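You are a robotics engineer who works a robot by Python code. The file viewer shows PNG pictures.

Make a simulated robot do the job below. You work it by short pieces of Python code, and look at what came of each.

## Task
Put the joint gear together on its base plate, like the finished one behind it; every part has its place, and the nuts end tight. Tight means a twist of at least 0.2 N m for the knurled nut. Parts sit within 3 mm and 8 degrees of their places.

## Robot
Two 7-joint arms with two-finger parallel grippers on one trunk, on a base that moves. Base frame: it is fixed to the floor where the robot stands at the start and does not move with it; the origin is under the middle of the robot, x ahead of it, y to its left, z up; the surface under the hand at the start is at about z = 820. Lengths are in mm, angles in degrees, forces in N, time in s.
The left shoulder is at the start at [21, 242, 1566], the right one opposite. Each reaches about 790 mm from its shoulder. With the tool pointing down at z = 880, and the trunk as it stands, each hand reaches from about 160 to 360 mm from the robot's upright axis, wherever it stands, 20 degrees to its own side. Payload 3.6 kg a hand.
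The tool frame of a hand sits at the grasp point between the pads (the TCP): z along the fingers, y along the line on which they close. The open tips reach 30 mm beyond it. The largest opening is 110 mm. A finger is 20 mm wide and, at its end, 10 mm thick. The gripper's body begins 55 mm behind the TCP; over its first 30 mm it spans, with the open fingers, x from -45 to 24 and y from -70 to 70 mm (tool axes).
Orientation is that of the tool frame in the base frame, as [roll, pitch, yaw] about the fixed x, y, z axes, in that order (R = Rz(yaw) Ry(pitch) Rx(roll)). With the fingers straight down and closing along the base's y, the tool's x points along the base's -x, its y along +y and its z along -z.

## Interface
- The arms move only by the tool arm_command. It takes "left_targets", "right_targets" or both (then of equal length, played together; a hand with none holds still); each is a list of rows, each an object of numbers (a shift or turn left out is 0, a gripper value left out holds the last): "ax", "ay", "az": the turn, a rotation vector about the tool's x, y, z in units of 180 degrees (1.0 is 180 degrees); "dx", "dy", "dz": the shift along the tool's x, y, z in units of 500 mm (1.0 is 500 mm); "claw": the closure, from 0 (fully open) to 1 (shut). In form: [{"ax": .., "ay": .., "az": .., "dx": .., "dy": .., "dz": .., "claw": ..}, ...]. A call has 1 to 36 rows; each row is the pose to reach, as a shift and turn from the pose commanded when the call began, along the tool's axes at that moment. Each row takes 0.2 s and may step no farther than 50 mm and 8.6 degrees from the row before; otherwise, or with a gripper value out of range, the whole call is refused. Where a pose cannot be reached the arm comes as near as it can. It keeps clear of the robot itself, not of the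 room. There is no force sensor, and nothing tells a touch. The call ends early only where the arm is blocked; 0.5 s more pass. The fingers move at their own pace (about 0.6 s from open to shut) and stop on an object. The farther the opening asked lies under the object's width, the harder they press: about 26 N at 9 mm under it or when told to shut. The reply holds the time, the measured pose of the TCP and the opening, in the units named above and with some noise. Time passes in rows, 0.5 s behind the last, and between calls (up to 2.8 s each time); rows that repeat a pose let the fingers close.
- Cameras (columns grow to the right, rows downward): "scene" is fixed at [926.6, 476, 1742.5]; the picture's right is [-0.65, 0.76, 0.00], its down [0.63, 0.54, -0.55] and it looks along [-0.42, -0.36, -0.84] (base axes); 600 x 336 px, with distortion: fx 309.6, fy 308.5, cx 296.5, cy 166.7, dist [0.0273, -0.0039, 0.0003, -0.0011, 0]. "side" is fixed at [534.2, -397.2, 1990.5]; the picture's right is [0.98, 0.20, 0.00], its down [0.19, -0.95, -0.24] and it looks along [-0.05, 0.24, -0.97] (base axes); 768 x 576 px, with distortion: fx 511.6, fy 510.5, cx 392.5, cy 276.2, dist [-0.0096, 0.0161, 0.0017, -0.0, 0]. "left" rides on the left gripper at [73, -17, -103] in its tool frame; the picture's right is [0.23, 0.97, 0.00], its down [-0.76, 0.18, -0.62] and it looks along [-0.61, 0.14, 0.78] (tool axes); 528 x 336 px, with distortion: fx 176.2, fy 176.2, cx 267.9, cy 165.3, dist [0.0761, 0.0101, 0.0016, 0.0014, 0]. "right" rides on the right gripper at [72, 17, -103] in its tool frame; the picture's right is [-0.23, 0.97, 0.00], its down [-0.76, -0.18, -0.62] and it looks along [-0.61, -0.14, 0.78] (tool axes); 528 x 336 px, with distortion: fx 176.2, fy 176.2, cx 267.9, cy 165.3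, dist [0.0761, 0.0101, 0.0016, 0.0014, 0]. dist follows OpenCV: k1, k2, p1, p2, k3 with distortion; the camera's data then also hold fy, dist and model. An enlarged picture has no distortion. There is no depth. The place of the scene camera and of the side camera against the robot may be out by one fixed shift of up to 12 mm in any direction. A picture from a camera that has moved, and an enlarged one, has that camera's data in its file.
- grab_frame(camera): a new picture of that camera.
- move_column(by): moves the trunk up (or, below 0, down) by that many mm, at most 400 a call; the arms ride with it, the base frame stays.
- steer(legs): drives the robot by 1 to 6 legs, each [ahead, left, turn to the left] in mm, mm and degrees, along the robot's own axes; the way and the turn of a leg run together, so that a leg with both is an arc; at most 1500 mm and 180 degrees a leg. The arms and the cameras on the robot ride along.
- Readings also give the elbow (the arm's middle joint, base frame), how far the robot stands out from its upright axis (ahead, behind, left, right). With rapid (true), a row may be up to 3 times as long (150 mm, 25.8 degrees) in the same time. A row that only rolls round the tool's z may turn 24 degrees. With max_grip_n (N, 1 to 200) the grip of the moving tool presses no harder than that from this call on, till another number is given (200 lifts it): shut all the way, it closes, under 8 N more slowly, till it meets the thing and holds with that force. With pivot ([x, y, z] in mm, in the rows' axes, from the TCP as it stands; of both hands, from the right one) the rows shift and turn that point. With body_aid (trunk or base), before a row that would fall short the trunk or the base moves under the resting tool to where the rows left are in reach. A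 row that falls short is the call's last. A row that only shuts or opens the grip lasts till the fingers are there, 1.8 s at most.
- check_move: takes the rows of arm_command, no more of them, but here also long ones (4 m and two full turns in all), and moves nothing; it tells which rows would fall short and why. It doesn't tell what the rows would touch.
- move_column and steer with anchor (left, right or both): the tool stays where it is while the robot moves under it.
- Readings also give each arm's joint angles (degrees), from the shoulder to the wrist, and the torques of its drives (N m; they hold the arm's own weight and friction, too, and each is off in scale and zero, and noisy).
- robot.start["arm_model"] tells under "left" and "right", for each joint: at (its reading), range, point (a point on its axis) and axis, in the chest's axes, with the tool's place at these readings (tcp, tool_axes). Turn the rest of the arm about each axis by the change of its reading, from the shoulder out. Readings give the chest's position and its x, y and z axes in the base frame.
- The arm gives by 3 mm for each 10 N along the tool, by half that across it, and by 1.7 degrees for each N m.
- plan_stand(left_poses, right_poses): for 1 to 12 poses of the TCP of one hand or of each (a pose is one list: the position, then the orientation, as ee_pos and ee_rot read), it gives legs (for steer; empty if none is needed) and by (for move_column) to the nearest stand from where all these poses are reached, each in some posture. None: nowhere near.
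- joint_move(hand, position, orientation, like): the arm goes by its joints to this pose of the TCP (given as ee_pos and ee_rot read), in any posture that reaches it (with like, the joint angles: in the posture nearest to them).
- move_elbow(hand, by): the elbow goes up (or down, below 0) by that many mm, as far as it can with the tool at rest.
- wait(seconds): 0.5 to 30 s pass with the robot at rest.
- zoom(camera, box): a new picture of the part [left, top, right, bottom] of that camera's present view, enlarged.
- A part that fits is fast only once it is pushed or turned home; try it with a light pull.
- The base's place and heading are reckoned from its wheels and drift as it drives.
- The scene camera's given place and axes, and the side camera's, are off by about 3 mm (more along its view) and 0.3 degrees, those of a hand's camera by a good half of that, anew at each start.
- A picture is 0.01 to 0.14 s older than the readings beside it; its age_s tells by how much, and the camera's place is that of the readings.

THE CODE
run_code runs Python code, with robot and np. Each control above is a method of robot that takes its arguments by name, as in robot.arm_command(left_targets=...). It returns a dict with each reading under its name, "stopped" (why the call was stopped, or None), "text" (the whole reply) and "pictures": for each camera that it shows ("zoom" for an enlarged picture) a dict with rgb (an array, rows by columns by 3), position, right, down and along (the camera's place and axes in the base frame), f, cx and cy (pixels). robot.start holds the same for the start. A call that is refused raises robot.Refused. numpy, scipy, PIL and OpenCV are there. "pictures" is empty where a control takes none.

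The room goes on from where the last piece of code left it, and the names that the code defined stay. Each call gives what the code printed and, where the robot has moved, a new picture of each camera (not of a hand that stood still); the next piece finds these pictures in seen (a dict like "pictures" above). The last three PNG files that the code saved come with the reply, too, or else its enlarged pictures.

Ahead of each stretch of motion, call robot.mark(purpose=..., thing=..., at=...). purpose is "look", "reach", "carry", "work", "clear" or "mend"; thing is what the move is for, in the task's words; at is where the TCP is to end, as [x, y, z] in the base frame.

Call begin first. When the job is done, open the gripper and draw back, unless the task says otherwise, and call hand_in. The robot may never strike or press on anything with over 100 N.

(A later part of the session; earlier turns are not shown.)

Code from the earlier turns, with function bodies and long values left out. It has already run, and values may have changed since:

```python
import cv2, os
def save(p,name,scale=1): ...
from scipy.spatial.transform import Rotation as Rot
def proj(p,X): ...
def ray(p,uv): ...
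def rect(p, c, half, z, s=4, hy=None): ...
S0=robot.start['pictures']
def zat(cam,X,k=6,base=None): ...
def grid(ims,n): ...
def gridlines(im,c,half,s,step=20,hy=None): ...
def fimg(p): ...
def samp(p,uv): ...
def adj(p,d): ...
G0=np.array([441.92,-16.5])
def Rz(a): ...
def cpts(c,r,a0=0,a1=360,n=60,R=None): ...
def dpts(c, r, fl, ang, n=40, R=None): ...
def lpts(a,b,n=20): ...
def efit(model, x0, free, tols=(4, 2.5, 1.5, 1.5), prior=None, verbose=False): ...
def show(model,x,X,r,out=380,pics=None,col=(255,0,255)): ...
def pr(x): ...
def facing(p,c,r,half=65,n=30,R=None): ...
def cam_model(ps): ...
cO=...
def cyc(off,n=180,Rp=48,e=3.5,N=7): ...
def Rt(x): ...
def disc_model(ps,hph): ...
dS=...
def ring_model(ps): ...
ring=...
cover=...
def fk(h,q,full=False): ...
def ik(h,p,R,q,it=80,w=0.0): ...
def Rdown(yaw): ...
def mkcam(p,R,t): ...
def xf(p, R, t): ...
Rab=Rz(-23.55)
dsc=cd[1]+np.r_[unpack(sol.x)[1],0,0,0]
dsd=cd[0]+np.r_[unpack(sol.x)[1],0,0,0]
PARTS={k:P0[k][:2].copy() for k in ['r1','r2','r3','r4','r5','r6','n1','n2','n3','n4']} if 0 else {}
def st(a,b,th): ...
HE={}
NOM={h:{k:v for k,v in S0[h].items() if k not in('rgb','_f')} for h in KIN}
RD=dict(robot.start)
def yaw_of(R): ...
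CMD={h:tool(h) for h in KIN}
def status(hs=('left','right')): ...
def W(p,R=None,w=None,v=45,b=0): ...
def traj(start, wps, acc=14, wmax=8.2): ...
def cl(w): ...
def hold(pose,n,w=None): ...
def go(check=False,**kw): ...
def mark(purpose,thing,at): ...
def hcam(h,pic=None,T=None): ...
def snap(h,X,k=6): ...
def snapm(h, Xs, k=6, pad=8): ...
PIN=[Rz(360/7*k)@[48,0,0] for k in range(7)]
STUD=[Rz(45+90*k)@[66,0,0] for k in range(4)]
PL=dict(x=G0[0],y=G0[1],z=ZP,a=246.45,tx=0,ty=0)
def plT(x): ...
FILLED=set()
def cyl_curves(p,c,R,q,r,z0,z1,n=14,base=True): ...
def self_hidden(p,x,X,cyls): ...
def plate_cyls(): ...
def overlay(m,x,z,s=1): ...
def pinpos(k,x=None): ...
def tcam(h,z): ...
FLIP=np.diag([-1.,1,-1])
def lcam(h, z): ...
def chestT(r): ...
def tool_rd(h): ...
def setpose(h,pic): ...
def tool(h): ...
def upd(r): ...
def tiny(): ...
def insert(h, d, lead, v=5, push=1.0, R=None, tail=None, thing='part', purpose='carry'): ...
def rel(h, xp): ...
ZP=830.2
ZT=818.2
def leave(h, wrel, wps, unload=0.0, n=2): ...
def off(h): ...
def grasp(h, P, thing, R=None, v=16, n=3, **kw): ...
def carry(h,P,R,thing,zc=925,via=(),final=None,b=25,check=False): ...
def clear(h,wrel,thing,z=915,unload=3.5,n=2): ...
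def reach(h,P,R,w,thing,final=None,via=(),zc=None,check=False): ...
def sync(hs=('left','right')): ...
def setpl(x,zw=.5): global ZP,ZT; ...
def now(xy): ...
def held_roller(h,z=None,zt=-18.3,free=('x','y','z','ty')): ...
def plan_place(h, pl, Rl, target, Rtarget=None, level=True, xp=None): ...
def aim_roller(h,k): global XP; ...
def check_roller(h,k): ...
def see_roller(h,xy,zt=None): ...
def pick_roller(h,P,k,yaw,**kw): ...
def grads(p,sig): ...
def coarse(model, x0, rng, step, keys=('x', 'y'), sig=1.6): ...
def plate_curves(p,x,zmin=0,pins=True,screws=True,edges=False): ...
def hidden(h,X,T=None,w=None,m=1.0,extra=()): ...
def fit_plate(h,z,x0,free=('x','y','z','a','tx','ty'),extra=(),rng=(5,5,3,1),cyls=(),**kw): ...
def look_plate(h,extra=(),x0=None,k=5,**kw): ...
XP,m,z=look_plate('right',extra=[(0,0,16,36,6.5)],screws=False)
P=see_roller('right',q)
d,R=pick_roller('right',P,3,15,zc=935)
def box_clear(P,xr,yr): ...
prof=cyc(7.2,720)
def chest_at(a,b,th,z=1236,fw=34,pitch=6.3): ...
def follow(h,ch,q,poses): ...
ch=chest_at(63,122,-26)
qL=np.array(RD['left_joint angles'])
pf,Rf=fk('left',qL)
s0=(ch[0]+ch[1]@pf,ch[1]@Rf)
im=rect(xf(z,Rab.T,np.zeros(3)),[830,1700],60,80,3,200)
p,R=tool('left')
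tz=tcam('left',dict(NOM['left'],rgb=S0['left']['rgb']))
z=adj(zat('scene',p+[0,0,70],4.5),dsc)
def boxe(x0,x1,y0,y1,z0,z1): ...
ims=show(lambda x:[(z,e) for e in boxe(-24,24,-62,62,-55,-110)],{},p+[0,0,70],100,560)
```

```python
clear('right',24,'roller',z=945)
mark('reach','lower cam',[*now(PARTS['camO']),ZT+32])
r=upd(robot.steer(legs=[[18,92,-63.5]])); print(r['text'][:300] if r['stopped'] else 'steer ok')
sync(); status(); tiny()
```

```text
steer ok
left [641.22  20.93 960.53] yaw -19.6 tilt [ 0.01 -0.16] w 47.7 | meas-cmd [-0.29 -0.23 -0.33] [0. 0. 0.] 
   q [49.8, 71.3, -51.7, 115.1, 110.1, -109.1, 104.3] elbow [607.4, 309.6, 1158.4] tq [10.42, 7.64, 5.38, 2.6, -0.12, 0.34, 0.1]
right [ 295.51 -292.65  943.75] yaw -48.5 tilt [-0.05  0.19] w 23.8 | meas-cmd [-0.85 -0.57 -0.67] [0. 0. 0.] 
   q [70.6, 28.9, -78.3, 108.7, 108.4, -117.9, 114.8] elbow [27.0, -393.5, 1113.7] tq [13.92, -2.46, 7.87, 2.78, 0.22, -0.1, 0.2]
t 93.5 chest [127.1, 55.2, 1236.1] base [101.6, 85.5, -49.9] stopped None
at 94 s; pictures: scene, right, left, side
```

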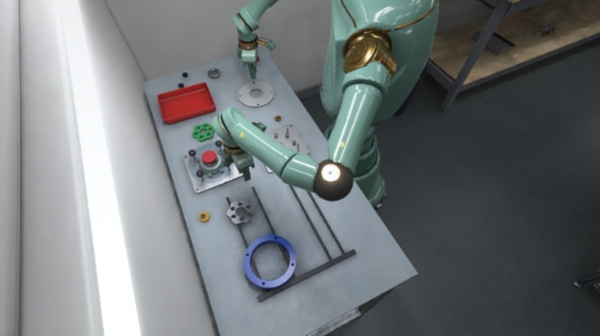

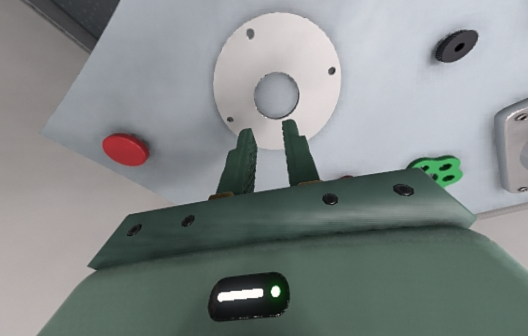

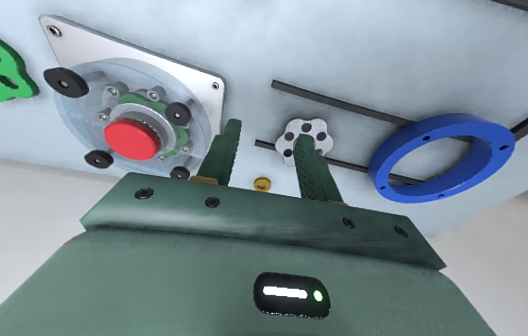

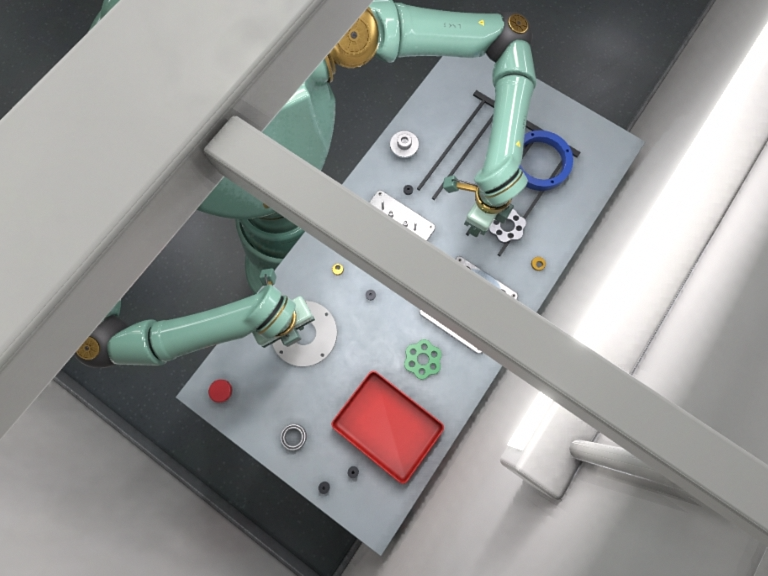

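```python
def masked(h,model,x0,extra=(),m=1.5):
    cur=model(x0); mks=[]
    for c in cur:
        p=c[0]; uv=proj(p,c[1]); H_,W_=p['rgb'].shape[:2]
        X=c[1]
        if p.get('lvl'): pt,Rt_=tool(h); X=pt+X@(Rt_@FLIP).T
        k=~(hidden(h,X,extra=extra,m=m)|(uv[:,0]<4)|(uv[:,1]<4)|(uv[:,0]>W_-5)|(uv[:,1]>H_-5)|(samp(p,uv).sum(-1)<2))
        mks.append(k*(c[3] if len(c)>3 and c[3] is not None else 1.))
    keep=[i for i,k in enumerate(mks) if (k>0).sum()>2]
    def mm(x):
        cv=model(x); return [(cv[i][0],cv[i][1],cv[i][2] if len(cv[i])>2 else 0,mks[i]) for i in keep]
    return mm
def lcam(h,z):
    Rc,tc=HE[h]; fimg(z); q=mkcam(z,FLIP@Rc,FLIP@tc); q['lvl']=True; return q
def locate(h,model,x0,free,rng,step,keys=('x','y','z','a'),extra=(),prior=None,sig=2.2):
    x=coarse(masked(h,model,x0,extra),x0,rng,step,keys,sig=sig)
    m=masked(h,model,x,extra); x=efit(m,x,list(free),(5,3,2,1.5),prior=prior); return x,m
def mapped(d):
    q=now([d['x'],d['y']]); x={k:v for k,v in d.items() if k[0]!='_'}; x.update(x=q[0],y=q[1],z=d['z']+ZP-829.5)
    if 'a' in x: x['a']=d['a']+PL['a']-246.45
    return x
x0=mapped(ring); x0.pop('h'); z=snapm('left',cpts([x0['x'],x0['y'],x0['z']],80,n=12),k=4)
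xr,m=locate('left',ring_model([z]),x0,('x','y','z','a'),(12,12,2,2),(.8,.8,2,1)); pr(x0);pr(xr); ims=[overlay(m,xr,z,450/z['rgb'].shape[1])]
x0=mapped(cover); x0.pop('h'); z=snapm('right',cpts([x0['x'],x0['y'],x0['z']],80,n=12),k=4)
xc,m=locate('right',ring_model([z]),x0,('x','y','z','a'),(12,12,2,2),(.8,.8,2,1)); pr(x0);pr(xc); ims+=[overlay(m,xc,z,450/z['rgb'].shape[1])]
save(grid(ims,2),'a.png')
```

```text
{'x': 774.27, 'y': 237.17, 'z': 852.77, 'a': 27.94, 'R': 74.81, 'r': 57.79, 'Rh': 66.21, 'rh': 4.18, 'tx': -0.08, 'ty': 0.27}
{'x': 769.81, 'y': 247.81, 'z': 853.68, 'a': 28.98, 'R': 74.81, 'r': 57.79, 'Rh': 66.21, 'rh': 4.18, 'tx': -0.08, 'ty': 0.27, '_s': 2.6, '_e': 0.51, '_n': 0.9}
{'x': 298.13, 'y': -288.08, 'z': 825.04, 'a': 52.12, 'R': 74.96, 'r': 27.37, 'Rh': 66.11, 'rh': 3.59, 'tx': -0.1, 'ty': 0.08}
{'x': 303.5, 'y': -287.31, 'z': 823.7, 'a': 53.07, 'R': 74.96, 'r': 27.37, 'Rh': 66.11, 'rh': 3.59, 'tx': -0.1, 'ty': 0.08, '_s': 3.37, '_e': 0.21, '_n': 0.93}
at 94 s; pictures: a.png
```

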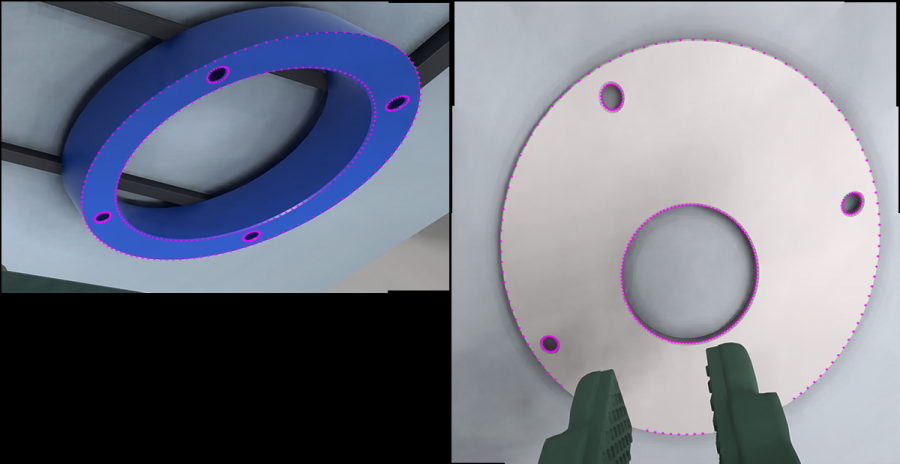

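```python
PL.update(x=440.6,y=-15.9,a=247.03)
x0=mapped(cO); q=np.array([x0['x'],x0['y']]); P=[*q,ZT+32+28]; Rg=Rdown(-121)
T=traj(CMD['left'],[W([q[0]-4,q[1]+2,905],Rg,w=50,b=40),W(P,Rg,v=25)])
r=go(check=True,left=T); assert 'every row' in r['text']
mark('reach','lower cam',[*q,ZT+32]); go(left=T); status(['left'])
z=snap('left',[*q,ZT+6],5)
x0.update(z0=ZT)
xo,m=locate('left',cam_model([z]),x0,('x','y','a','R','r','fl','e','z0'),(5,5,2),(.4,.4,1),keys=('x','y','a')); pr(x0); pr(xo)
save(show(m,xo,[xo['x'],xo['y'],ZT+6],22,450)[0],'a.png')
```

```text
17 rows: every row is in reach
left [805.26 -10.89 878.7 ] yaw -120.9 tilt [0.14 0.03] w 49.8 | meas-cmd [0.89 0.55 0.18] [ 0.03 -0.14  0.06] 
   q [53.3, 47.2, -42.0, 60.5, 92.9, -105.9, -35.7] elbow [606.1, 199.1, 1098.2] tq [14.96, 7.27, 3.81, 4.4, -0.18, 0.25, 0.19]
t 97.3 chest [127.3, 54.7, 1236.0] base [101.5, 85.5, -49.8] stopped None
{'x': 804.38, 'y': -11.44, 'z': 827.5, 'R': 16.09, 'r': 8.86, 'fl': 5.88, 'a': -47.25, 'e': 3.48, 'z0': 818.52}
{'x': 805.18, 'y': -10.89, 'z': 827.5, 'R': 15.79, 'r': 8.82, 'fl': 5.97, 'a': -47.1, 'e': 3.5, 'z0': 817.7, '_s': 2.69, '_e': 0.08, '_n': 1.0}
at 97 s; pictures: scene, left, side, a.png
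```

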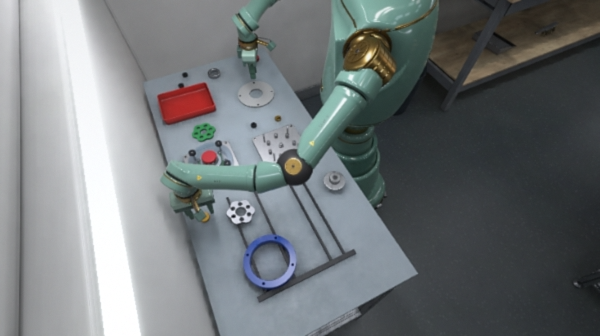

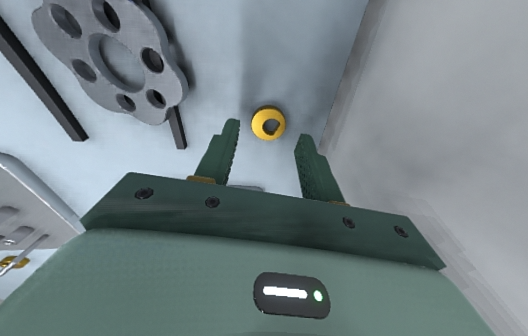

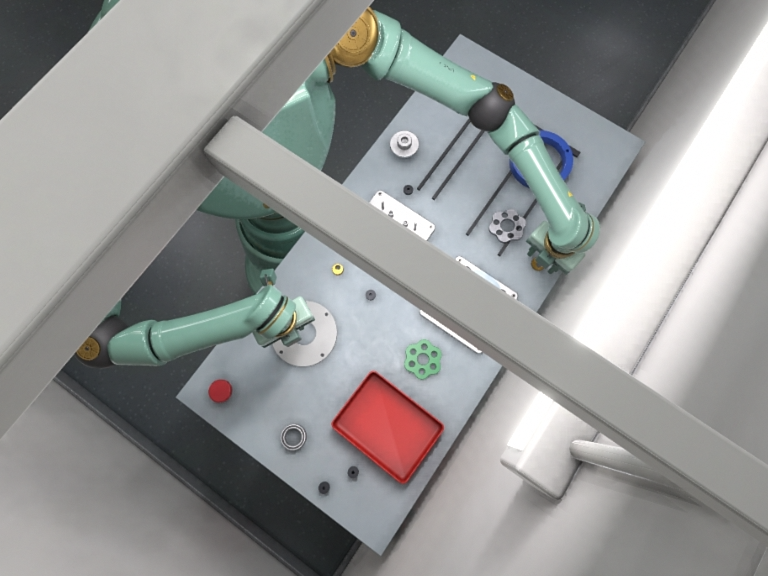

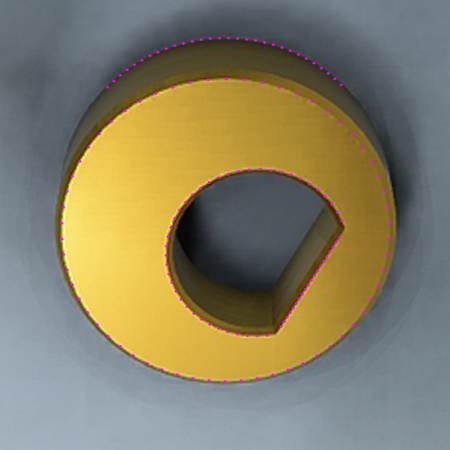

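```python
grasp('left',[xo['x'],xo['y'],xo['z']-9+32.2],'lower cam'); status(['left'])
assert 29<RD['left_gripper_width']<35
def to_level(h,x):
    # a part's pose dict from the base frame into the level tool frame
    p,R=tool(h); Rl=R@FLIP; y=dict(x); c=Rl.T@(np.array([x['x'],x['y'],x['z']])-p); y.update(x=c[0],y=c[1],z=c[2])
    Rr=Rl.T@Rt(x)@Rz(x.get('a',0)); n=Rr[:,2]; rv=np.degrees(np.cross([0,0,1],n)); y.update(tx=rv[0],ty=rv[1]); e=(Rt(y).T@Rr)[:,0]; y['a']=np.degrees(np.arctan2(e[1],e[0])); return y
def cam_model(ps):
    def m(x):
        out=[]; c=np.array([x['x'],x['y'],x['z']]); R=Rt(x); h=c+R@Rz(x['a'])@[x['e'],0,0]
        for p in ps:
            out.append((p,cpts(c,x['R'],R=R,n=90))); a,l=dpts(h,x['r'],x['fl'],x['a'],R=R); out+=[(p,a),(p,l)]
            out.append((p,facing(p,c-R[:,2]*x['h'],x['Ro'],45,R=R)))
        return out
    return m
xo.update(h=8.6,Ro=16.5,tx=0,ty=0)
p,R=tool('left'); z=lcam('left',snap('left',p+R@[0,0,26],5)); hl0=to_level('left',xo)
hl,m=locate('left',cam_model([z]),hl0,('x','y','z','a','h'),(3,3,2,2),(.3,.3,1,1)); pr(hl0); pr(hl)
save(show(m,hl,[0,0,-26],24,450)[0],'a.png')
yw=yaw_of(CMD['left'][1])+(PL['a']-180)-(yaw_of(R)+hl['a']); Rp_=Rdown(yw); print(yw)
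hole=np.array([hl['x'],hl['y'],0])+Rz(hl['a'])@[3.5,0,0]
Ppre=np.array([PL['x'],PL['y'],0])-Rz(yw)@hole+[0,0,ZP+18+8+9-hl['z']]; print(Ppre)
carry('left',Ppre,Rp_,'lower cam',check=True)
```

```text
grip 31.1 at [803.76 -11.61 849.87]
left [803.76 -11.61 849.87] yaw -121.1 tilt [0.17 0.05] w 31.1 | meas-cmd [-0.53 -0.18 -0.65] [ 0.05 -0.17 -0.06] 
   q [52.2, 44.7, -42.2, 55.7, 89.3, -101.0, -40.1] elbow [599.0, 190.9, 1089.6] tq [15.05, 7.7, 3.34, 3.44, -0.06, 0.01, 0.21]
t 99.4 chest [127.2, 54.8, 1236.0] base [101.5, 85.5, -49.8] stopped None
{'x': -1.3, 'y': 0.79, 'z': -22.37, 'R': 15.79, 'r': 8.82, 'fl': 5.97, 'a': 73.96, 'e': 3.5, 'z0': 817.7, '_s': 2.69, '_e': 0.08, '_n': 1.0, 'h': 8.6, 'Ro': 16.5, 'tx': -0.12, 'ty': -0.13}
{'x': -0.07, 'y': 0.2, 'z': -22.56, 'R': 15.79, 'r': 8.82, 'fl': 5.97, 'a': 74.48, 'e': 3.5, 'z0': 817.7, '_s': 2.02, '_e': 0.14, '_n': 0.82, 'h': 8.18, 'Ro': 16.5, 'tx': -0.12, 'ty': -0.13}
-7.384383590155537
[439.29 -19.33 888.08]
20 rows: every row is in reach
at 99 s; pictures: scene, left, side, a.png
```

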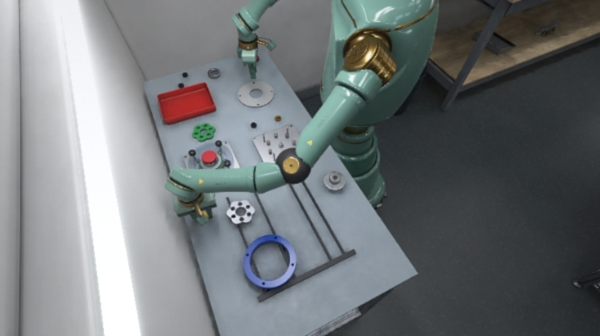

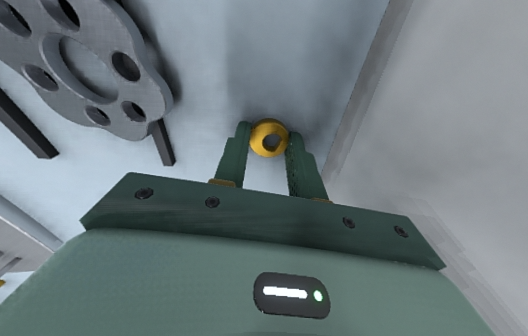

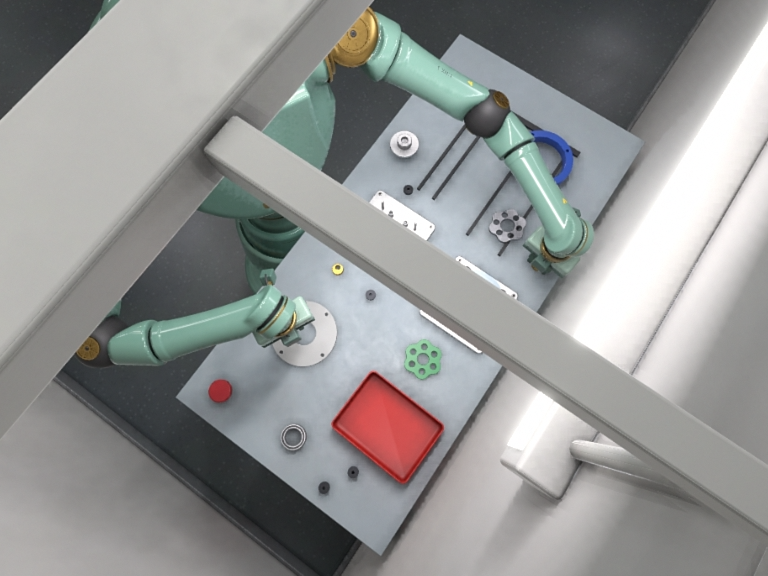

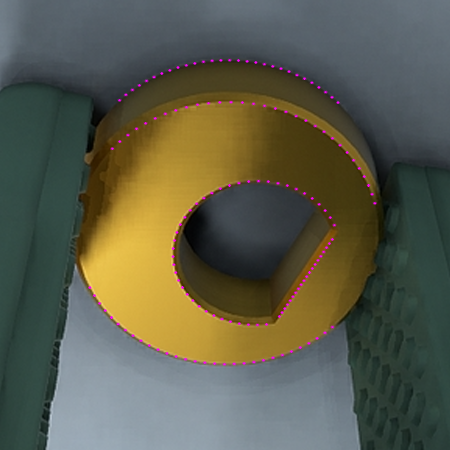

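```python
carry('left',Ppre,Rp_,'lower cam',final=Ppre-[0,0,26]); status(['left'])
def aim_cam(h,hl,zseat,ret=False):
    global XP
    XP,m,z=look_plate(h,extra=[(0,0,21,32,17)]); pr(XP)
    p,R=tool(h); zl=lcam(h,snap(h,p+R@[0,0,26],5))
    hl2,mh=locate(h,cam_model([zl]),hl,('x','y','z','a','ty'),(2,2,1,2),(.3,.3,1,1),prior=dict(z=.1)); pr({k:hl2[k] for k in('x','y','z','a','tx','ty','_e','_n')})
    Rl=Rt(hl2)@Rz(hl2['a']); pl=np.array([hl2['x'],hl2['y'],hl2['z']])+Rl@[hl2['e'],0,-9]
    c,Rp=plT(XP); d,Rn,rv=plan_place(h,pl,Rl,c+[0,0,zseat],Rtarget=XP['a']-180,level=abs(hl2['ty'])>.8,xp=XP)
    print('shift',d,'turn',rv,'hole bottom in plate frame',Rp.T@(p+R@FLIP@pl-c))
    save(grid([cv2.resize(overlay(m,XP,z),(600,int(600*z['rgb'].shape[0]/z['rgb'].shape[1])),interpolation=cv2.INTER_AREA),show(mh,hl2,[0,0,-28],26,380)[0]],2),'a.png')
    return d,Rn,hl2
d,Rn,hl2=aim_cam('left',hl,0)
```

```text
left [439.43 -19.79 885.39] yaw -7.2 tilt [-0.24  0.05] w 31.1 | meas-cmd [ 0.14 -0.47 -2.69] [0.05 0.24 0.19] 
   q [46.1, 50.3, -71.4, 133.3, 91.8, -115.8, 157.3] elbow [589.5, 226.3, 1070.7] tq [9.84, 3.55, 3.68, 4.61, -0.11, 0.32, 0.13]
t 103.8 chest [128.6, 54.5, 1236.8] base [101.5, 85.5, -49.8] stopped None
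{'x': 442.51, 'y': -14.26, 'z': 828.55, 'a': 247.07, 'tx': 0.11, 'ty': 0.03, '_s': 3.73, '_e': 0.16, '_n': 0.74}
{'x': -0.4, 'y': 0.06, 'z': -21.67, 'a': 75.89, 'tx': -0.12, 'ty': -0.15, '_e': 0.27, '_n': 0.83}
shift [  2.21   2.18 -26.17] turn [ 0.    0.   -1.63] hole bottom in plate frame [ 2.85 -1.32 26.17]
at 104 s; pictures: scene, left, side, a.png
```

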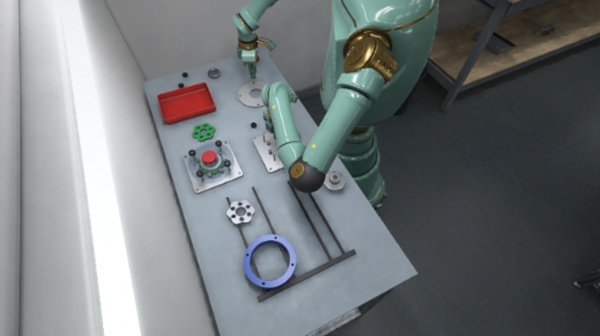

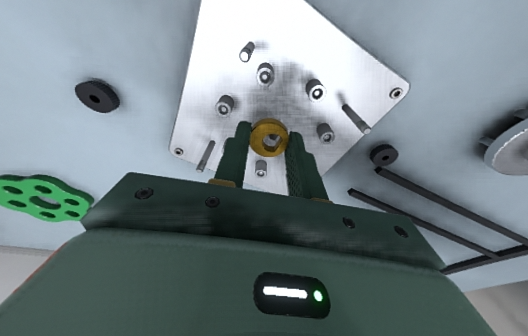

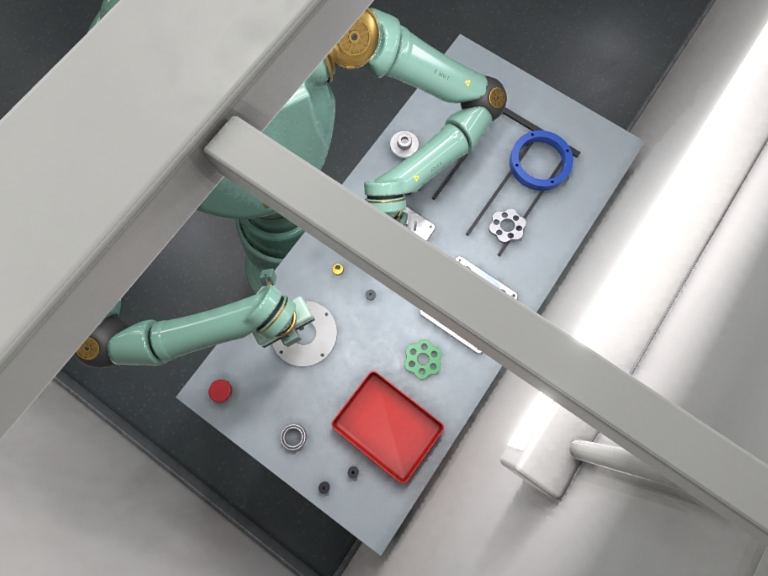

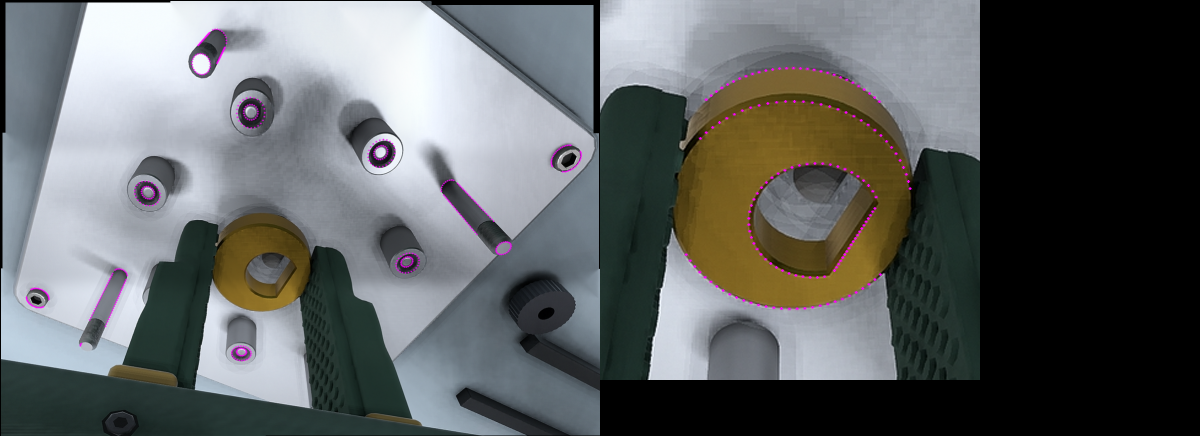

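```python
insert('left',d+[-.15,0,12],5,v=7,push=0,R=Rz(.6)@Rn,thing='lower cam'); status(['left'])
setpl(XP,.3)
d,Rn,hl2=aim_cam('left',hl,0)
```

```text
left [441.64 -18.34 873.04] yaw -8.5 tilt [-0.04 -0.08] w 31.1 | meas-cmd [ 0.29 -1.2  -0.88] [-0.08  0.04 -0.03] 
   q [42.8, 50.3, -70.0, 131.9, 88.5, -114.4, 153.4] elbow [585.0, 234.2, 1066.1] tq [9.59, 3.67, 3.27, 5.38, -0.15, 0.2, 0.21]
t 104.8 chest [127.0, 54.7, 1236.8] base [101.5, 85.5, -49.8] stopped None
{'x': 442.17, 'y': -14.55, 'z': 830.41, 'a': 247.03, 'tx': 0.18, 'ty': -0.05, '_s': 3.65, '_e': 0.19, '_n': 0.76}
{'x': -0.43, 'y': 0.05, 'z': -21.62, 'a': 76.34, 'tx': -0.12, 'ty': -0.17, '_e': 0.24, '_n': 0.84}
shift [ -0.43   0.51 -12.  ] turn [ 0.    0.   -0.86] hole bottom in plate frame [ 0.27  0.54 12.  ]
at 105 s; pictures: scene, left, side, a.png
```

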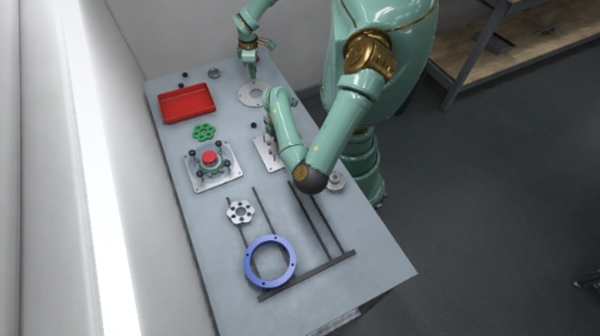

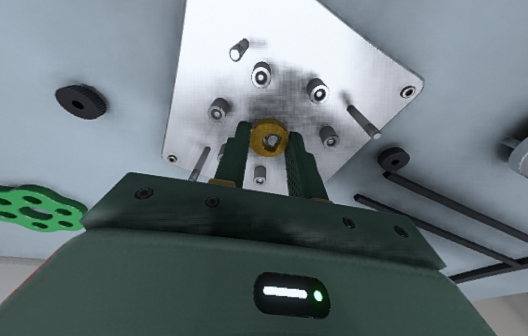

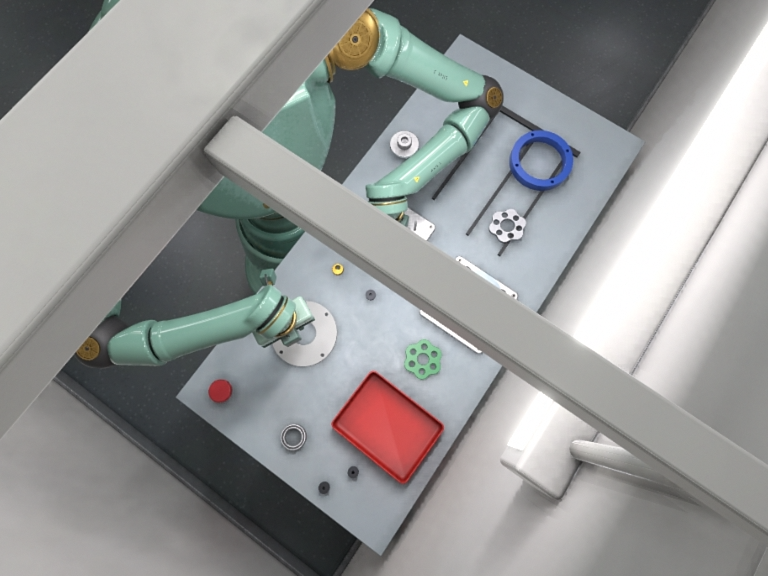

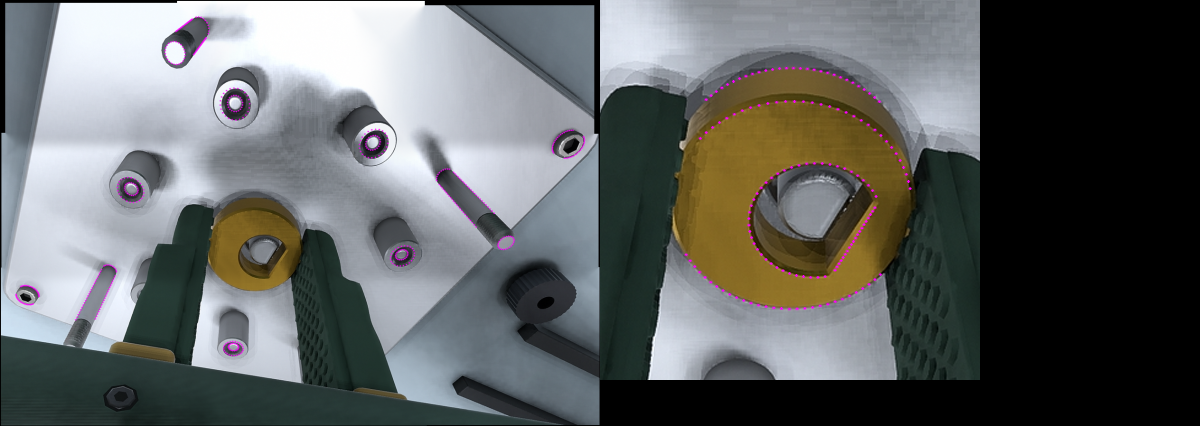

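```python
insert('left',np.array([-.6,.45,-11.4]),1.2,v=3,push=3.5,thing='lower cam'); status(['left'])
d,Rn,hl2=aim_cam('left',hl,0)
```

```text
left [440.51 -16.7  863.61] yaw -8.6 tilt [-0.06 -0.08] w 31.1 | meas-cmd [-0.24 -0.01  4.59] [-0.08  0.06 -0.15] 
   q [41.3, 49.9, -70.2, 130.6, 85.9, -113.0, 151.9] elbow [578.3, 234.3, 1060.7] tq [6.15, 3.44, 1.16, 2.98, 0.32, 0.46, 0.2]
t 106.2 chest [126.7, 54.9, 1237.0] base [101.6, 85.5, -49.8] stopped None
{'x': 442.17, 'y': -13.5, 'z': 831.77, 'a': 246.97, 'tx': 0.11, 'ty': 0.03, '_s': 3.6, '_e': 0.16, '_n': 0.73}
{'x': -0.44, 'y': 0.05, 'z': -21.58, 'a': 76.73, 'tx': -0.12, 'ty': -0.2, '_e': 0.25, '_n': 0.82}
shift [ 0.71 -0.08 -1.25] turn [ 0.   0.  -1.2] hole bottom in plate frame [ 0.22 -0.76  1.25]
at 106 s; pictures: scene, left, side, a.png
```

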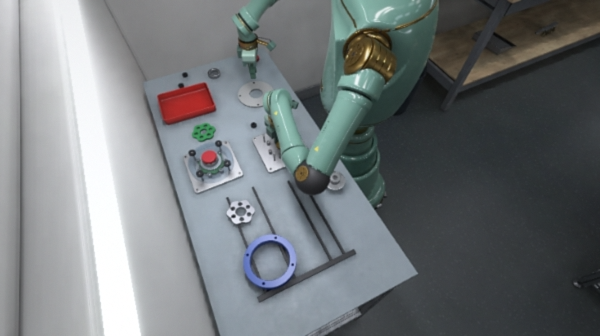

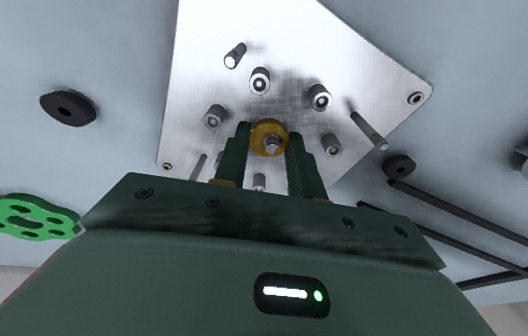

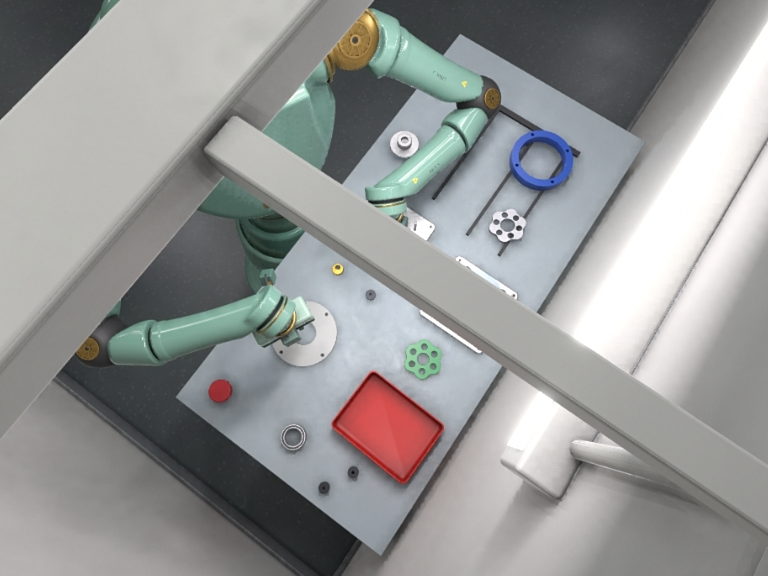

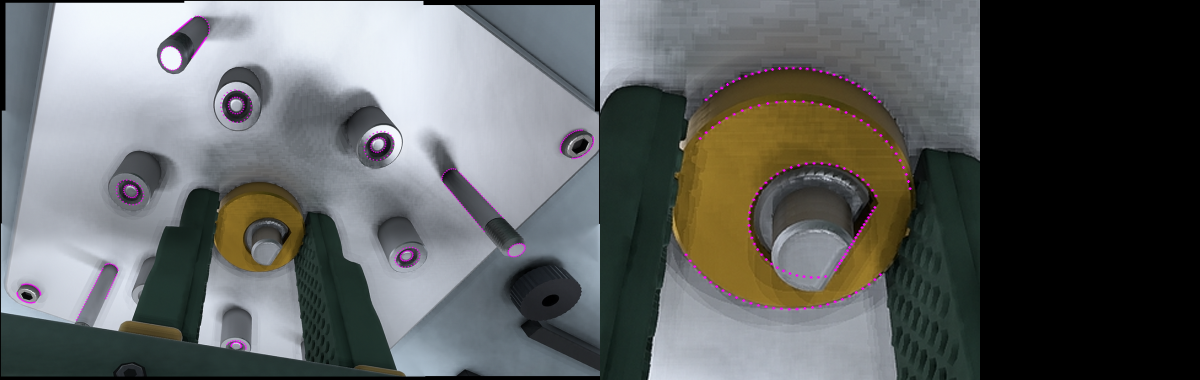

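```python
clear('left',42,'lower cam',z=920)
def part_R(x): return Rt(x)@Rz(x['a'])
x0=mapped(dS); x0['Rh']=27.5; x0['dh']=0
def disc_grasp(x,a_close,o,depth=7.0):
    # tool pose for a disc: closing along the part's angle a_close, TCP o mm beyond the centre, tips 'depth' below the top
    Rl=part_R(x)@Rz(a_close-90); return np.array([x['x'],x['y'],x['z']])+Rl@[o,0,30-depth],Rl@FLIP
g,Rg=disc_grasp(x0,180,5.5); print(g,yaw_of(Rg))
P=g+(Rg@FLIP)[:,2]*26
T=traj(CMD['left'],[W([P[0],P[1],920],Rg,w=106,b=50),W(P,Rg,v=25)])
r=go(check=True,left=T); assert 'every row' in r['text']
mark('reach','silver disc',g); go(left=T); status(['left'])
z=snapm('left',cpts([x0['x'],x0['y'],x0['z']],48,n=12),k=5)
xd,m=locate('left',disc_model([z],30),x0,('x','y','z','a','tx','ty','off','r','rh'),(5,5,2,2),(.5,.5,1,1)); pr(x0); pr(xd)
save(overlay(m,xd,z,700/z['rgb'].shape[1]),'a.png')
```

```text
[721.16  67.85 855.42] -7.089703021065516
11 rows: every row is in reach
left [718.36  67.76 881.23] yaw -7.3 tilt [ 6.8  -3.02] w 106.5 | meas-cmd [ 0.37 -1.57  0.05] [ 0.27  0.19 -0.19] 
   q [39.7, 75.5, -54.4, 102.1, 90.4, -81.3, 92.4] elbow [595.1, 335.5, 1160.9] tq [9.48, 9.97, 5.1, 2.99, -0.21, 0.33, 0.23]
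t 110.5 chest [127.1, 54.8, 1236.8] base [101.5, 85.5, -49.8] stopped None
{'x': 718.56, 'y': 67.21, 'z': 831.92, 'a': -97.24, 'off': 7.62, 'r': 17.51, 'Rh': 27.5, 'rh': 7.56, 'dh': 0.0, 'tx': -3.27, 'ty': -7.02}
{'x': 718.35, 'y': 66.39, 'z': 833.62, 'a': -97.35, 'off': 7.67, 'r': 17.51, 'Rh': 27.5, 'rh': 7.63, 'dh': 0.0, 'tx': -2.9, 'ty': -7.2, '_s': 2.39, '_e': 0.21, '_n': 0.97}
at 111 s; pictures: scene, left, side, a.png
```

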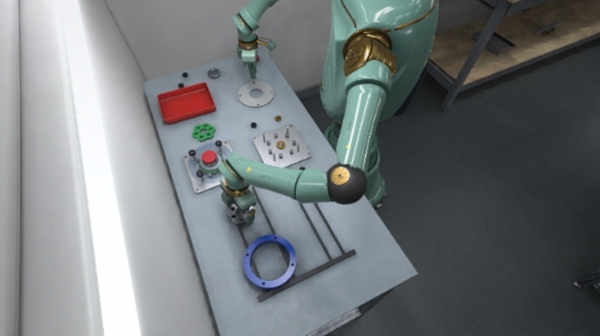

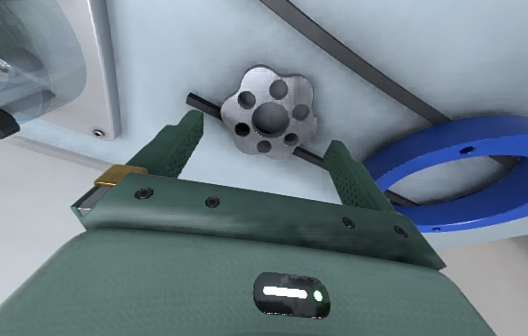

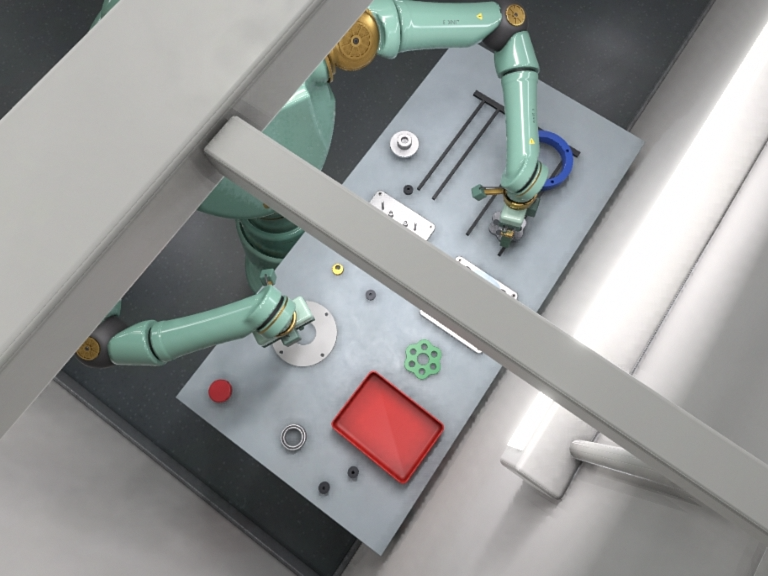

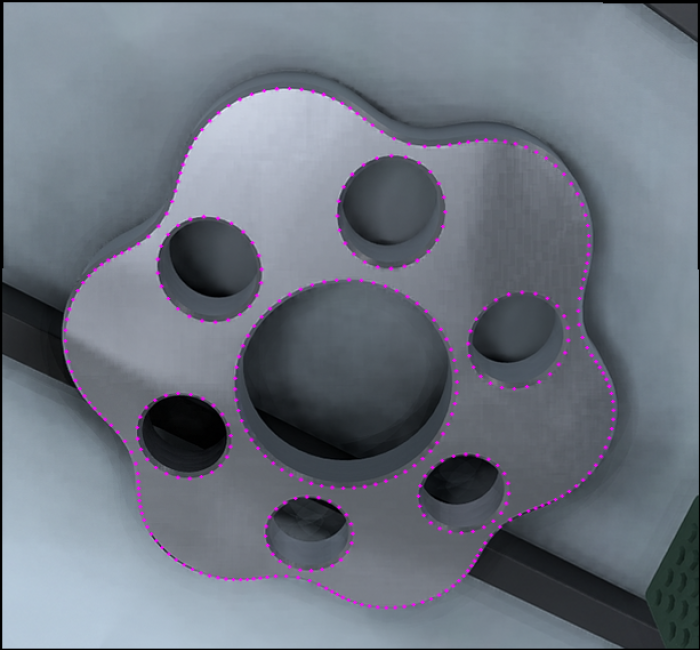

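```python
g,Rg=disc_grasp(xd,180,5.5); Rc_=Rg@tool('left')[1].T@CMD['left'][1]
grasp('left',g,'silver disc',R=Rc_); status(['left'])
assert 84<RD['left_gripper_width']<91
def held_disc(h,hl,hph,rng=(3,3,2,2)):
    p,R=tool(h); c=p+R@FLIP@[hl['x'],hl['y'],hl['z']]
    z=lcam(h,snapm(h,cpts(c,47,n=12),k=5))
    x,m=locate(h,disc_model([z],hph),hl,('x','y','z','a','tx','ty'),rng,(.4,.4,1,1)); pr({k:x[k] for k in('x','y','z','a','tx','ty','_e','_n')})
    return x,m,z
hl=to_level('left',xd); pr(hl); hl,m,z=held_disc('left',hl,30)
save(overlay(m,hl,z,600/z['rgb'].shape[1]),'a.png')
```

```text
grip 88.3 at [720.3   67.51 858.02]
left [720.3   67.51 858.02] yaw -6.8 tilt [ 7.54 -3.01] w 88.3 | meas-cmd [-0.2  -0.92  0.94] [ 0.1  -0.16  0.2 ] 
   q [38.0, 73.2, -55.2, 99.3, 86.6, -78.3, 91.7] elbow [592.3, 330.3, 1147.5] tq [9.9, 10.02, 5.25, 1.95, -0.23, 0.39, 0.14]
t 112.6 chest [126.9, 54.8, 1236.8] base [101.5, 85.5, -49.8] stopped None
{'x': -5.13, 'y': -0.47, 'z': -23.96, 'a': -90.39, 'off': 7.67, 'r': 17.51, 'Rh': 27.5, 'rh': 7.63, 'dh': 0.0, 'tx': 0.08, 'ty': 0.38, '_s': 2.39, '_e': 0.21, '_n': 0.97}
{'x': -5.87, 'y': 0.23, 'z': -23.6, 'a': -90.39, 'tx': 0.14, 'ty': 0.46, '_e': 0.17, '_n': 0.95}
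at 113 s; pictures: scene, left, side, a.png
```

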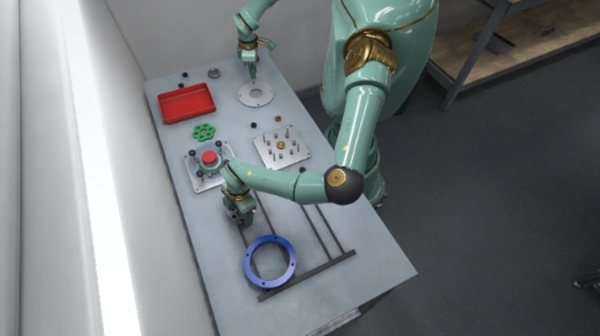

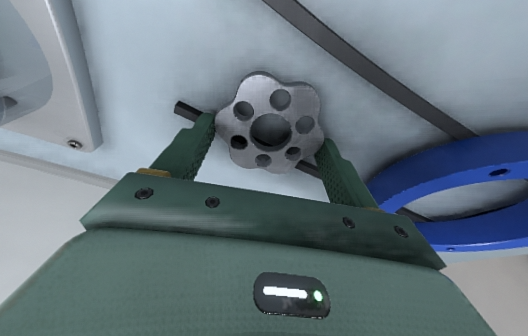

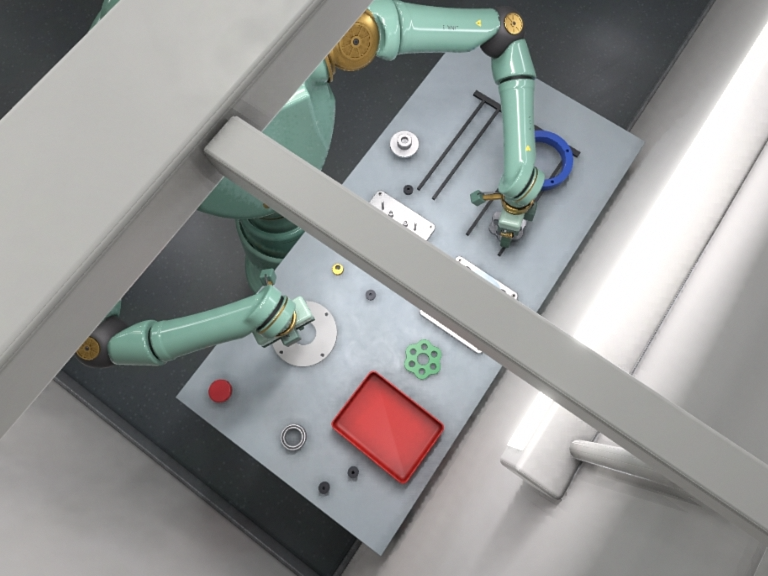

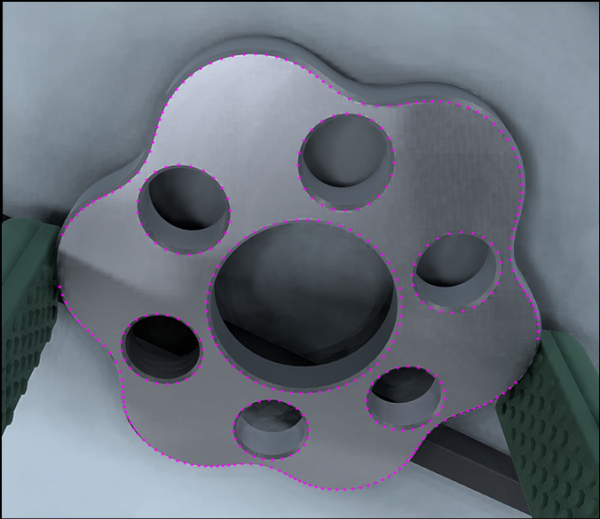

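```python
def pre_pose(hl,cpl,apl,ztop):
    # tool pose that puts the held part's origin at plate point cpl (height ztop) with its x axis at plate angle apl
    c,Rp=plT(PL); Rw=Rp@Rz(apl); Rl=part_R(hl); Rlev=Rw@Rl.T
    return c+Rp@[cpl[0],cpl[1],ztop]-Rlev@[hl['x'],hl['y'],hl['z']],Rlev@FLIP
setpl(XP,.3); PL.update(x=442.2,y=-14.2)
P,Rn=pre_pose(hl,(3.5,0),-90,34); print(P,yaw_of(Rn))
r=carry('left',P,Rn,'silver disc',zc=930,check=True); assert 'every row' in r['text']
carry('left',P,Rn,'silver disc',zc=930,final=P-[0,0,25]); status(['left'])
def aim_disc(h,hl,hph,cpl,apl,zseat,**kw):
    global XP
    hl2,mh,zh=held_disc(h,hl,hph,rng=(1.6,1.6,1,1))
    XP,m,z=look_plate(h,extra=[(-hl2['x'],hl2['y'],-hl2['z'],-hl2['z']+9,45)],**kw); pr(XP)
    Rl=part_R(hl2); pl=np.array([hl2['x'],hl2['y'],hl2['z']])-9*Rl[:,2]; c,Rp=plT(XP); p,R=tool(h)
    d,Rn,rv=plan_place(h,pl,Rl,c+Rp@[cpl[0],cpl[1],zseat],Rtarget=XP['a']+apl,xp=XP)
    print('shift',d,'turn',rv,'bottom in plate frame',Rp.T@(p+R@FLIP@pl-c))
    save(grid([overlay(m,XP,z,640/z['rgb'].shape[1]),overlay(mh,hl2,zh,420/zh['rgb'].shape[1])],2),'a.png')
    return d,Rn,hl2
d,Rn,hl=aim_disc('left',hl,30,(3.5,0),-90,0)
```

```text
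[438.48 -22.6  888.13] -112.63435869618249
19 rows: every row is in reach
left [439.64 -22.91 886.12] yaw -112.3 tilt [ 0.05 -0.49] w 88.3 | meas-cmd [ 1.16 -0.31 -2.  ] [-0.12 -0.35  0.31] 
   q [42.8, 49.1, -67.3, 133.1, 92.1, -118.8, 52.2] elbow [584.3, 229.0, 1059.3] tq [10.68, 4.4, 4.08, 5.7, 0.0, 0.22, 0.22]
t 116.9 chest [127.2, 54.6, 1236.6] base [101.5, 85.5, -49.8] stopped None
{'x': -5.87, 'y': 0.24, 'z': -23.61, 'a': -90.38, 'tx': 0.19, 'ty': 0.49, '_e': 0.23, '_n': 0.94}
{'x': 441.16, 'y': -15.2, 'z': 829.98, 'a': 247.04, 'tx': -0.08, 'ty': -0.15, '_s': 3.52, '_e': 0.18, '_n': 0.81}
shift [ -2.21  -0.66 -23.48] turn [ 0.07  0.33 -0.26] bottom in plate frame [ 2.    2.01 23.48]
at 117 s; pictures: scene, left, side, a.png
```

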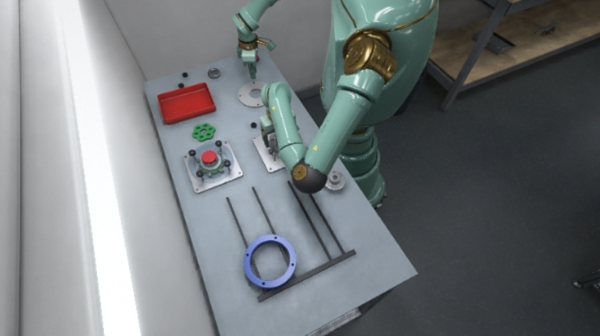

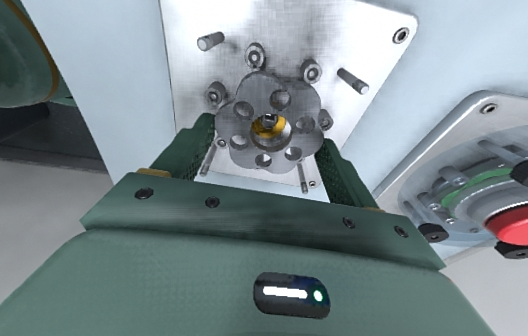

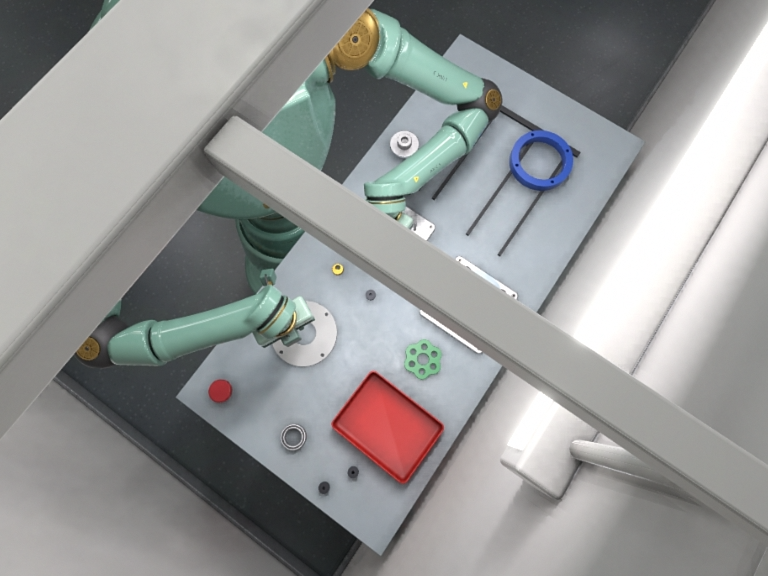

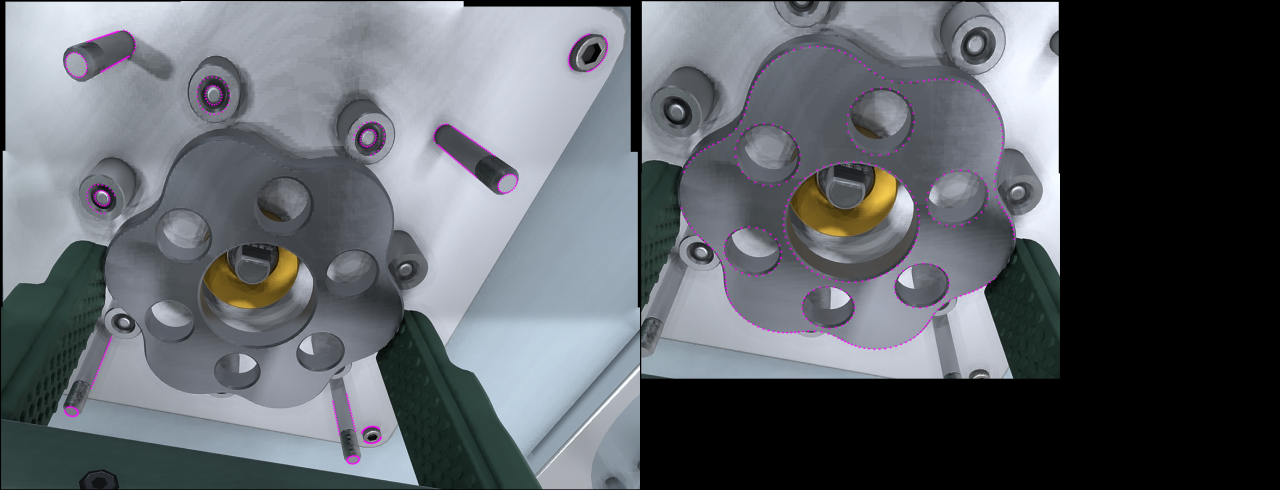

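```python
insert('left',d+[0,0,19.8],2.5,v=4,push=0,R=Rn,thing='silver disc'); status(['left'])
d,Rn,hl=aim_disc('left',hl,30,(3.5,0),-90,0)
```

```text
left [437.34 -23.15 883.8 ] yaw -112.8 tilt [-0.49 -0.46] w 88.3 | meas-cmd [ 1.07  0.1  -0.64] [-0.17 -0.16  0.05] 
   q [42.3, 48.8, -67.4, 132.8, 91.7, -118.2, 51.5] elbow [581.0, 225.8, 1056.4] tq [9.75, 4.02, 4.04, 5.37, -0.17, 0.34, 0.12]
t 117.8 chest [127.1, 54.5, 1236.6] base [101.5, 85.5, -49.8] stopped None
{'x': -5.87, 'y': 0.24, 'z': -23.62, 'a': -90.38, 'tx': 0.22, 'ty': 0.48, '_e': 0.21, '_n': 0.95}
{'x': 441.76, 'y': -14.89, 'z': 830.41, 'a': 246.93, 'tx': -0.05, 'ty': -0.15, '_s': 3.46, '_e': 0.15, '_n': 0.77}
shift [  0.68  -0.12 -20.73] turn [ 0.08 -0.17  0.15] bottom in plate frame [ 3.73 -0.67 20.72]
at 118 s; pictures: scene, side, a.png
```

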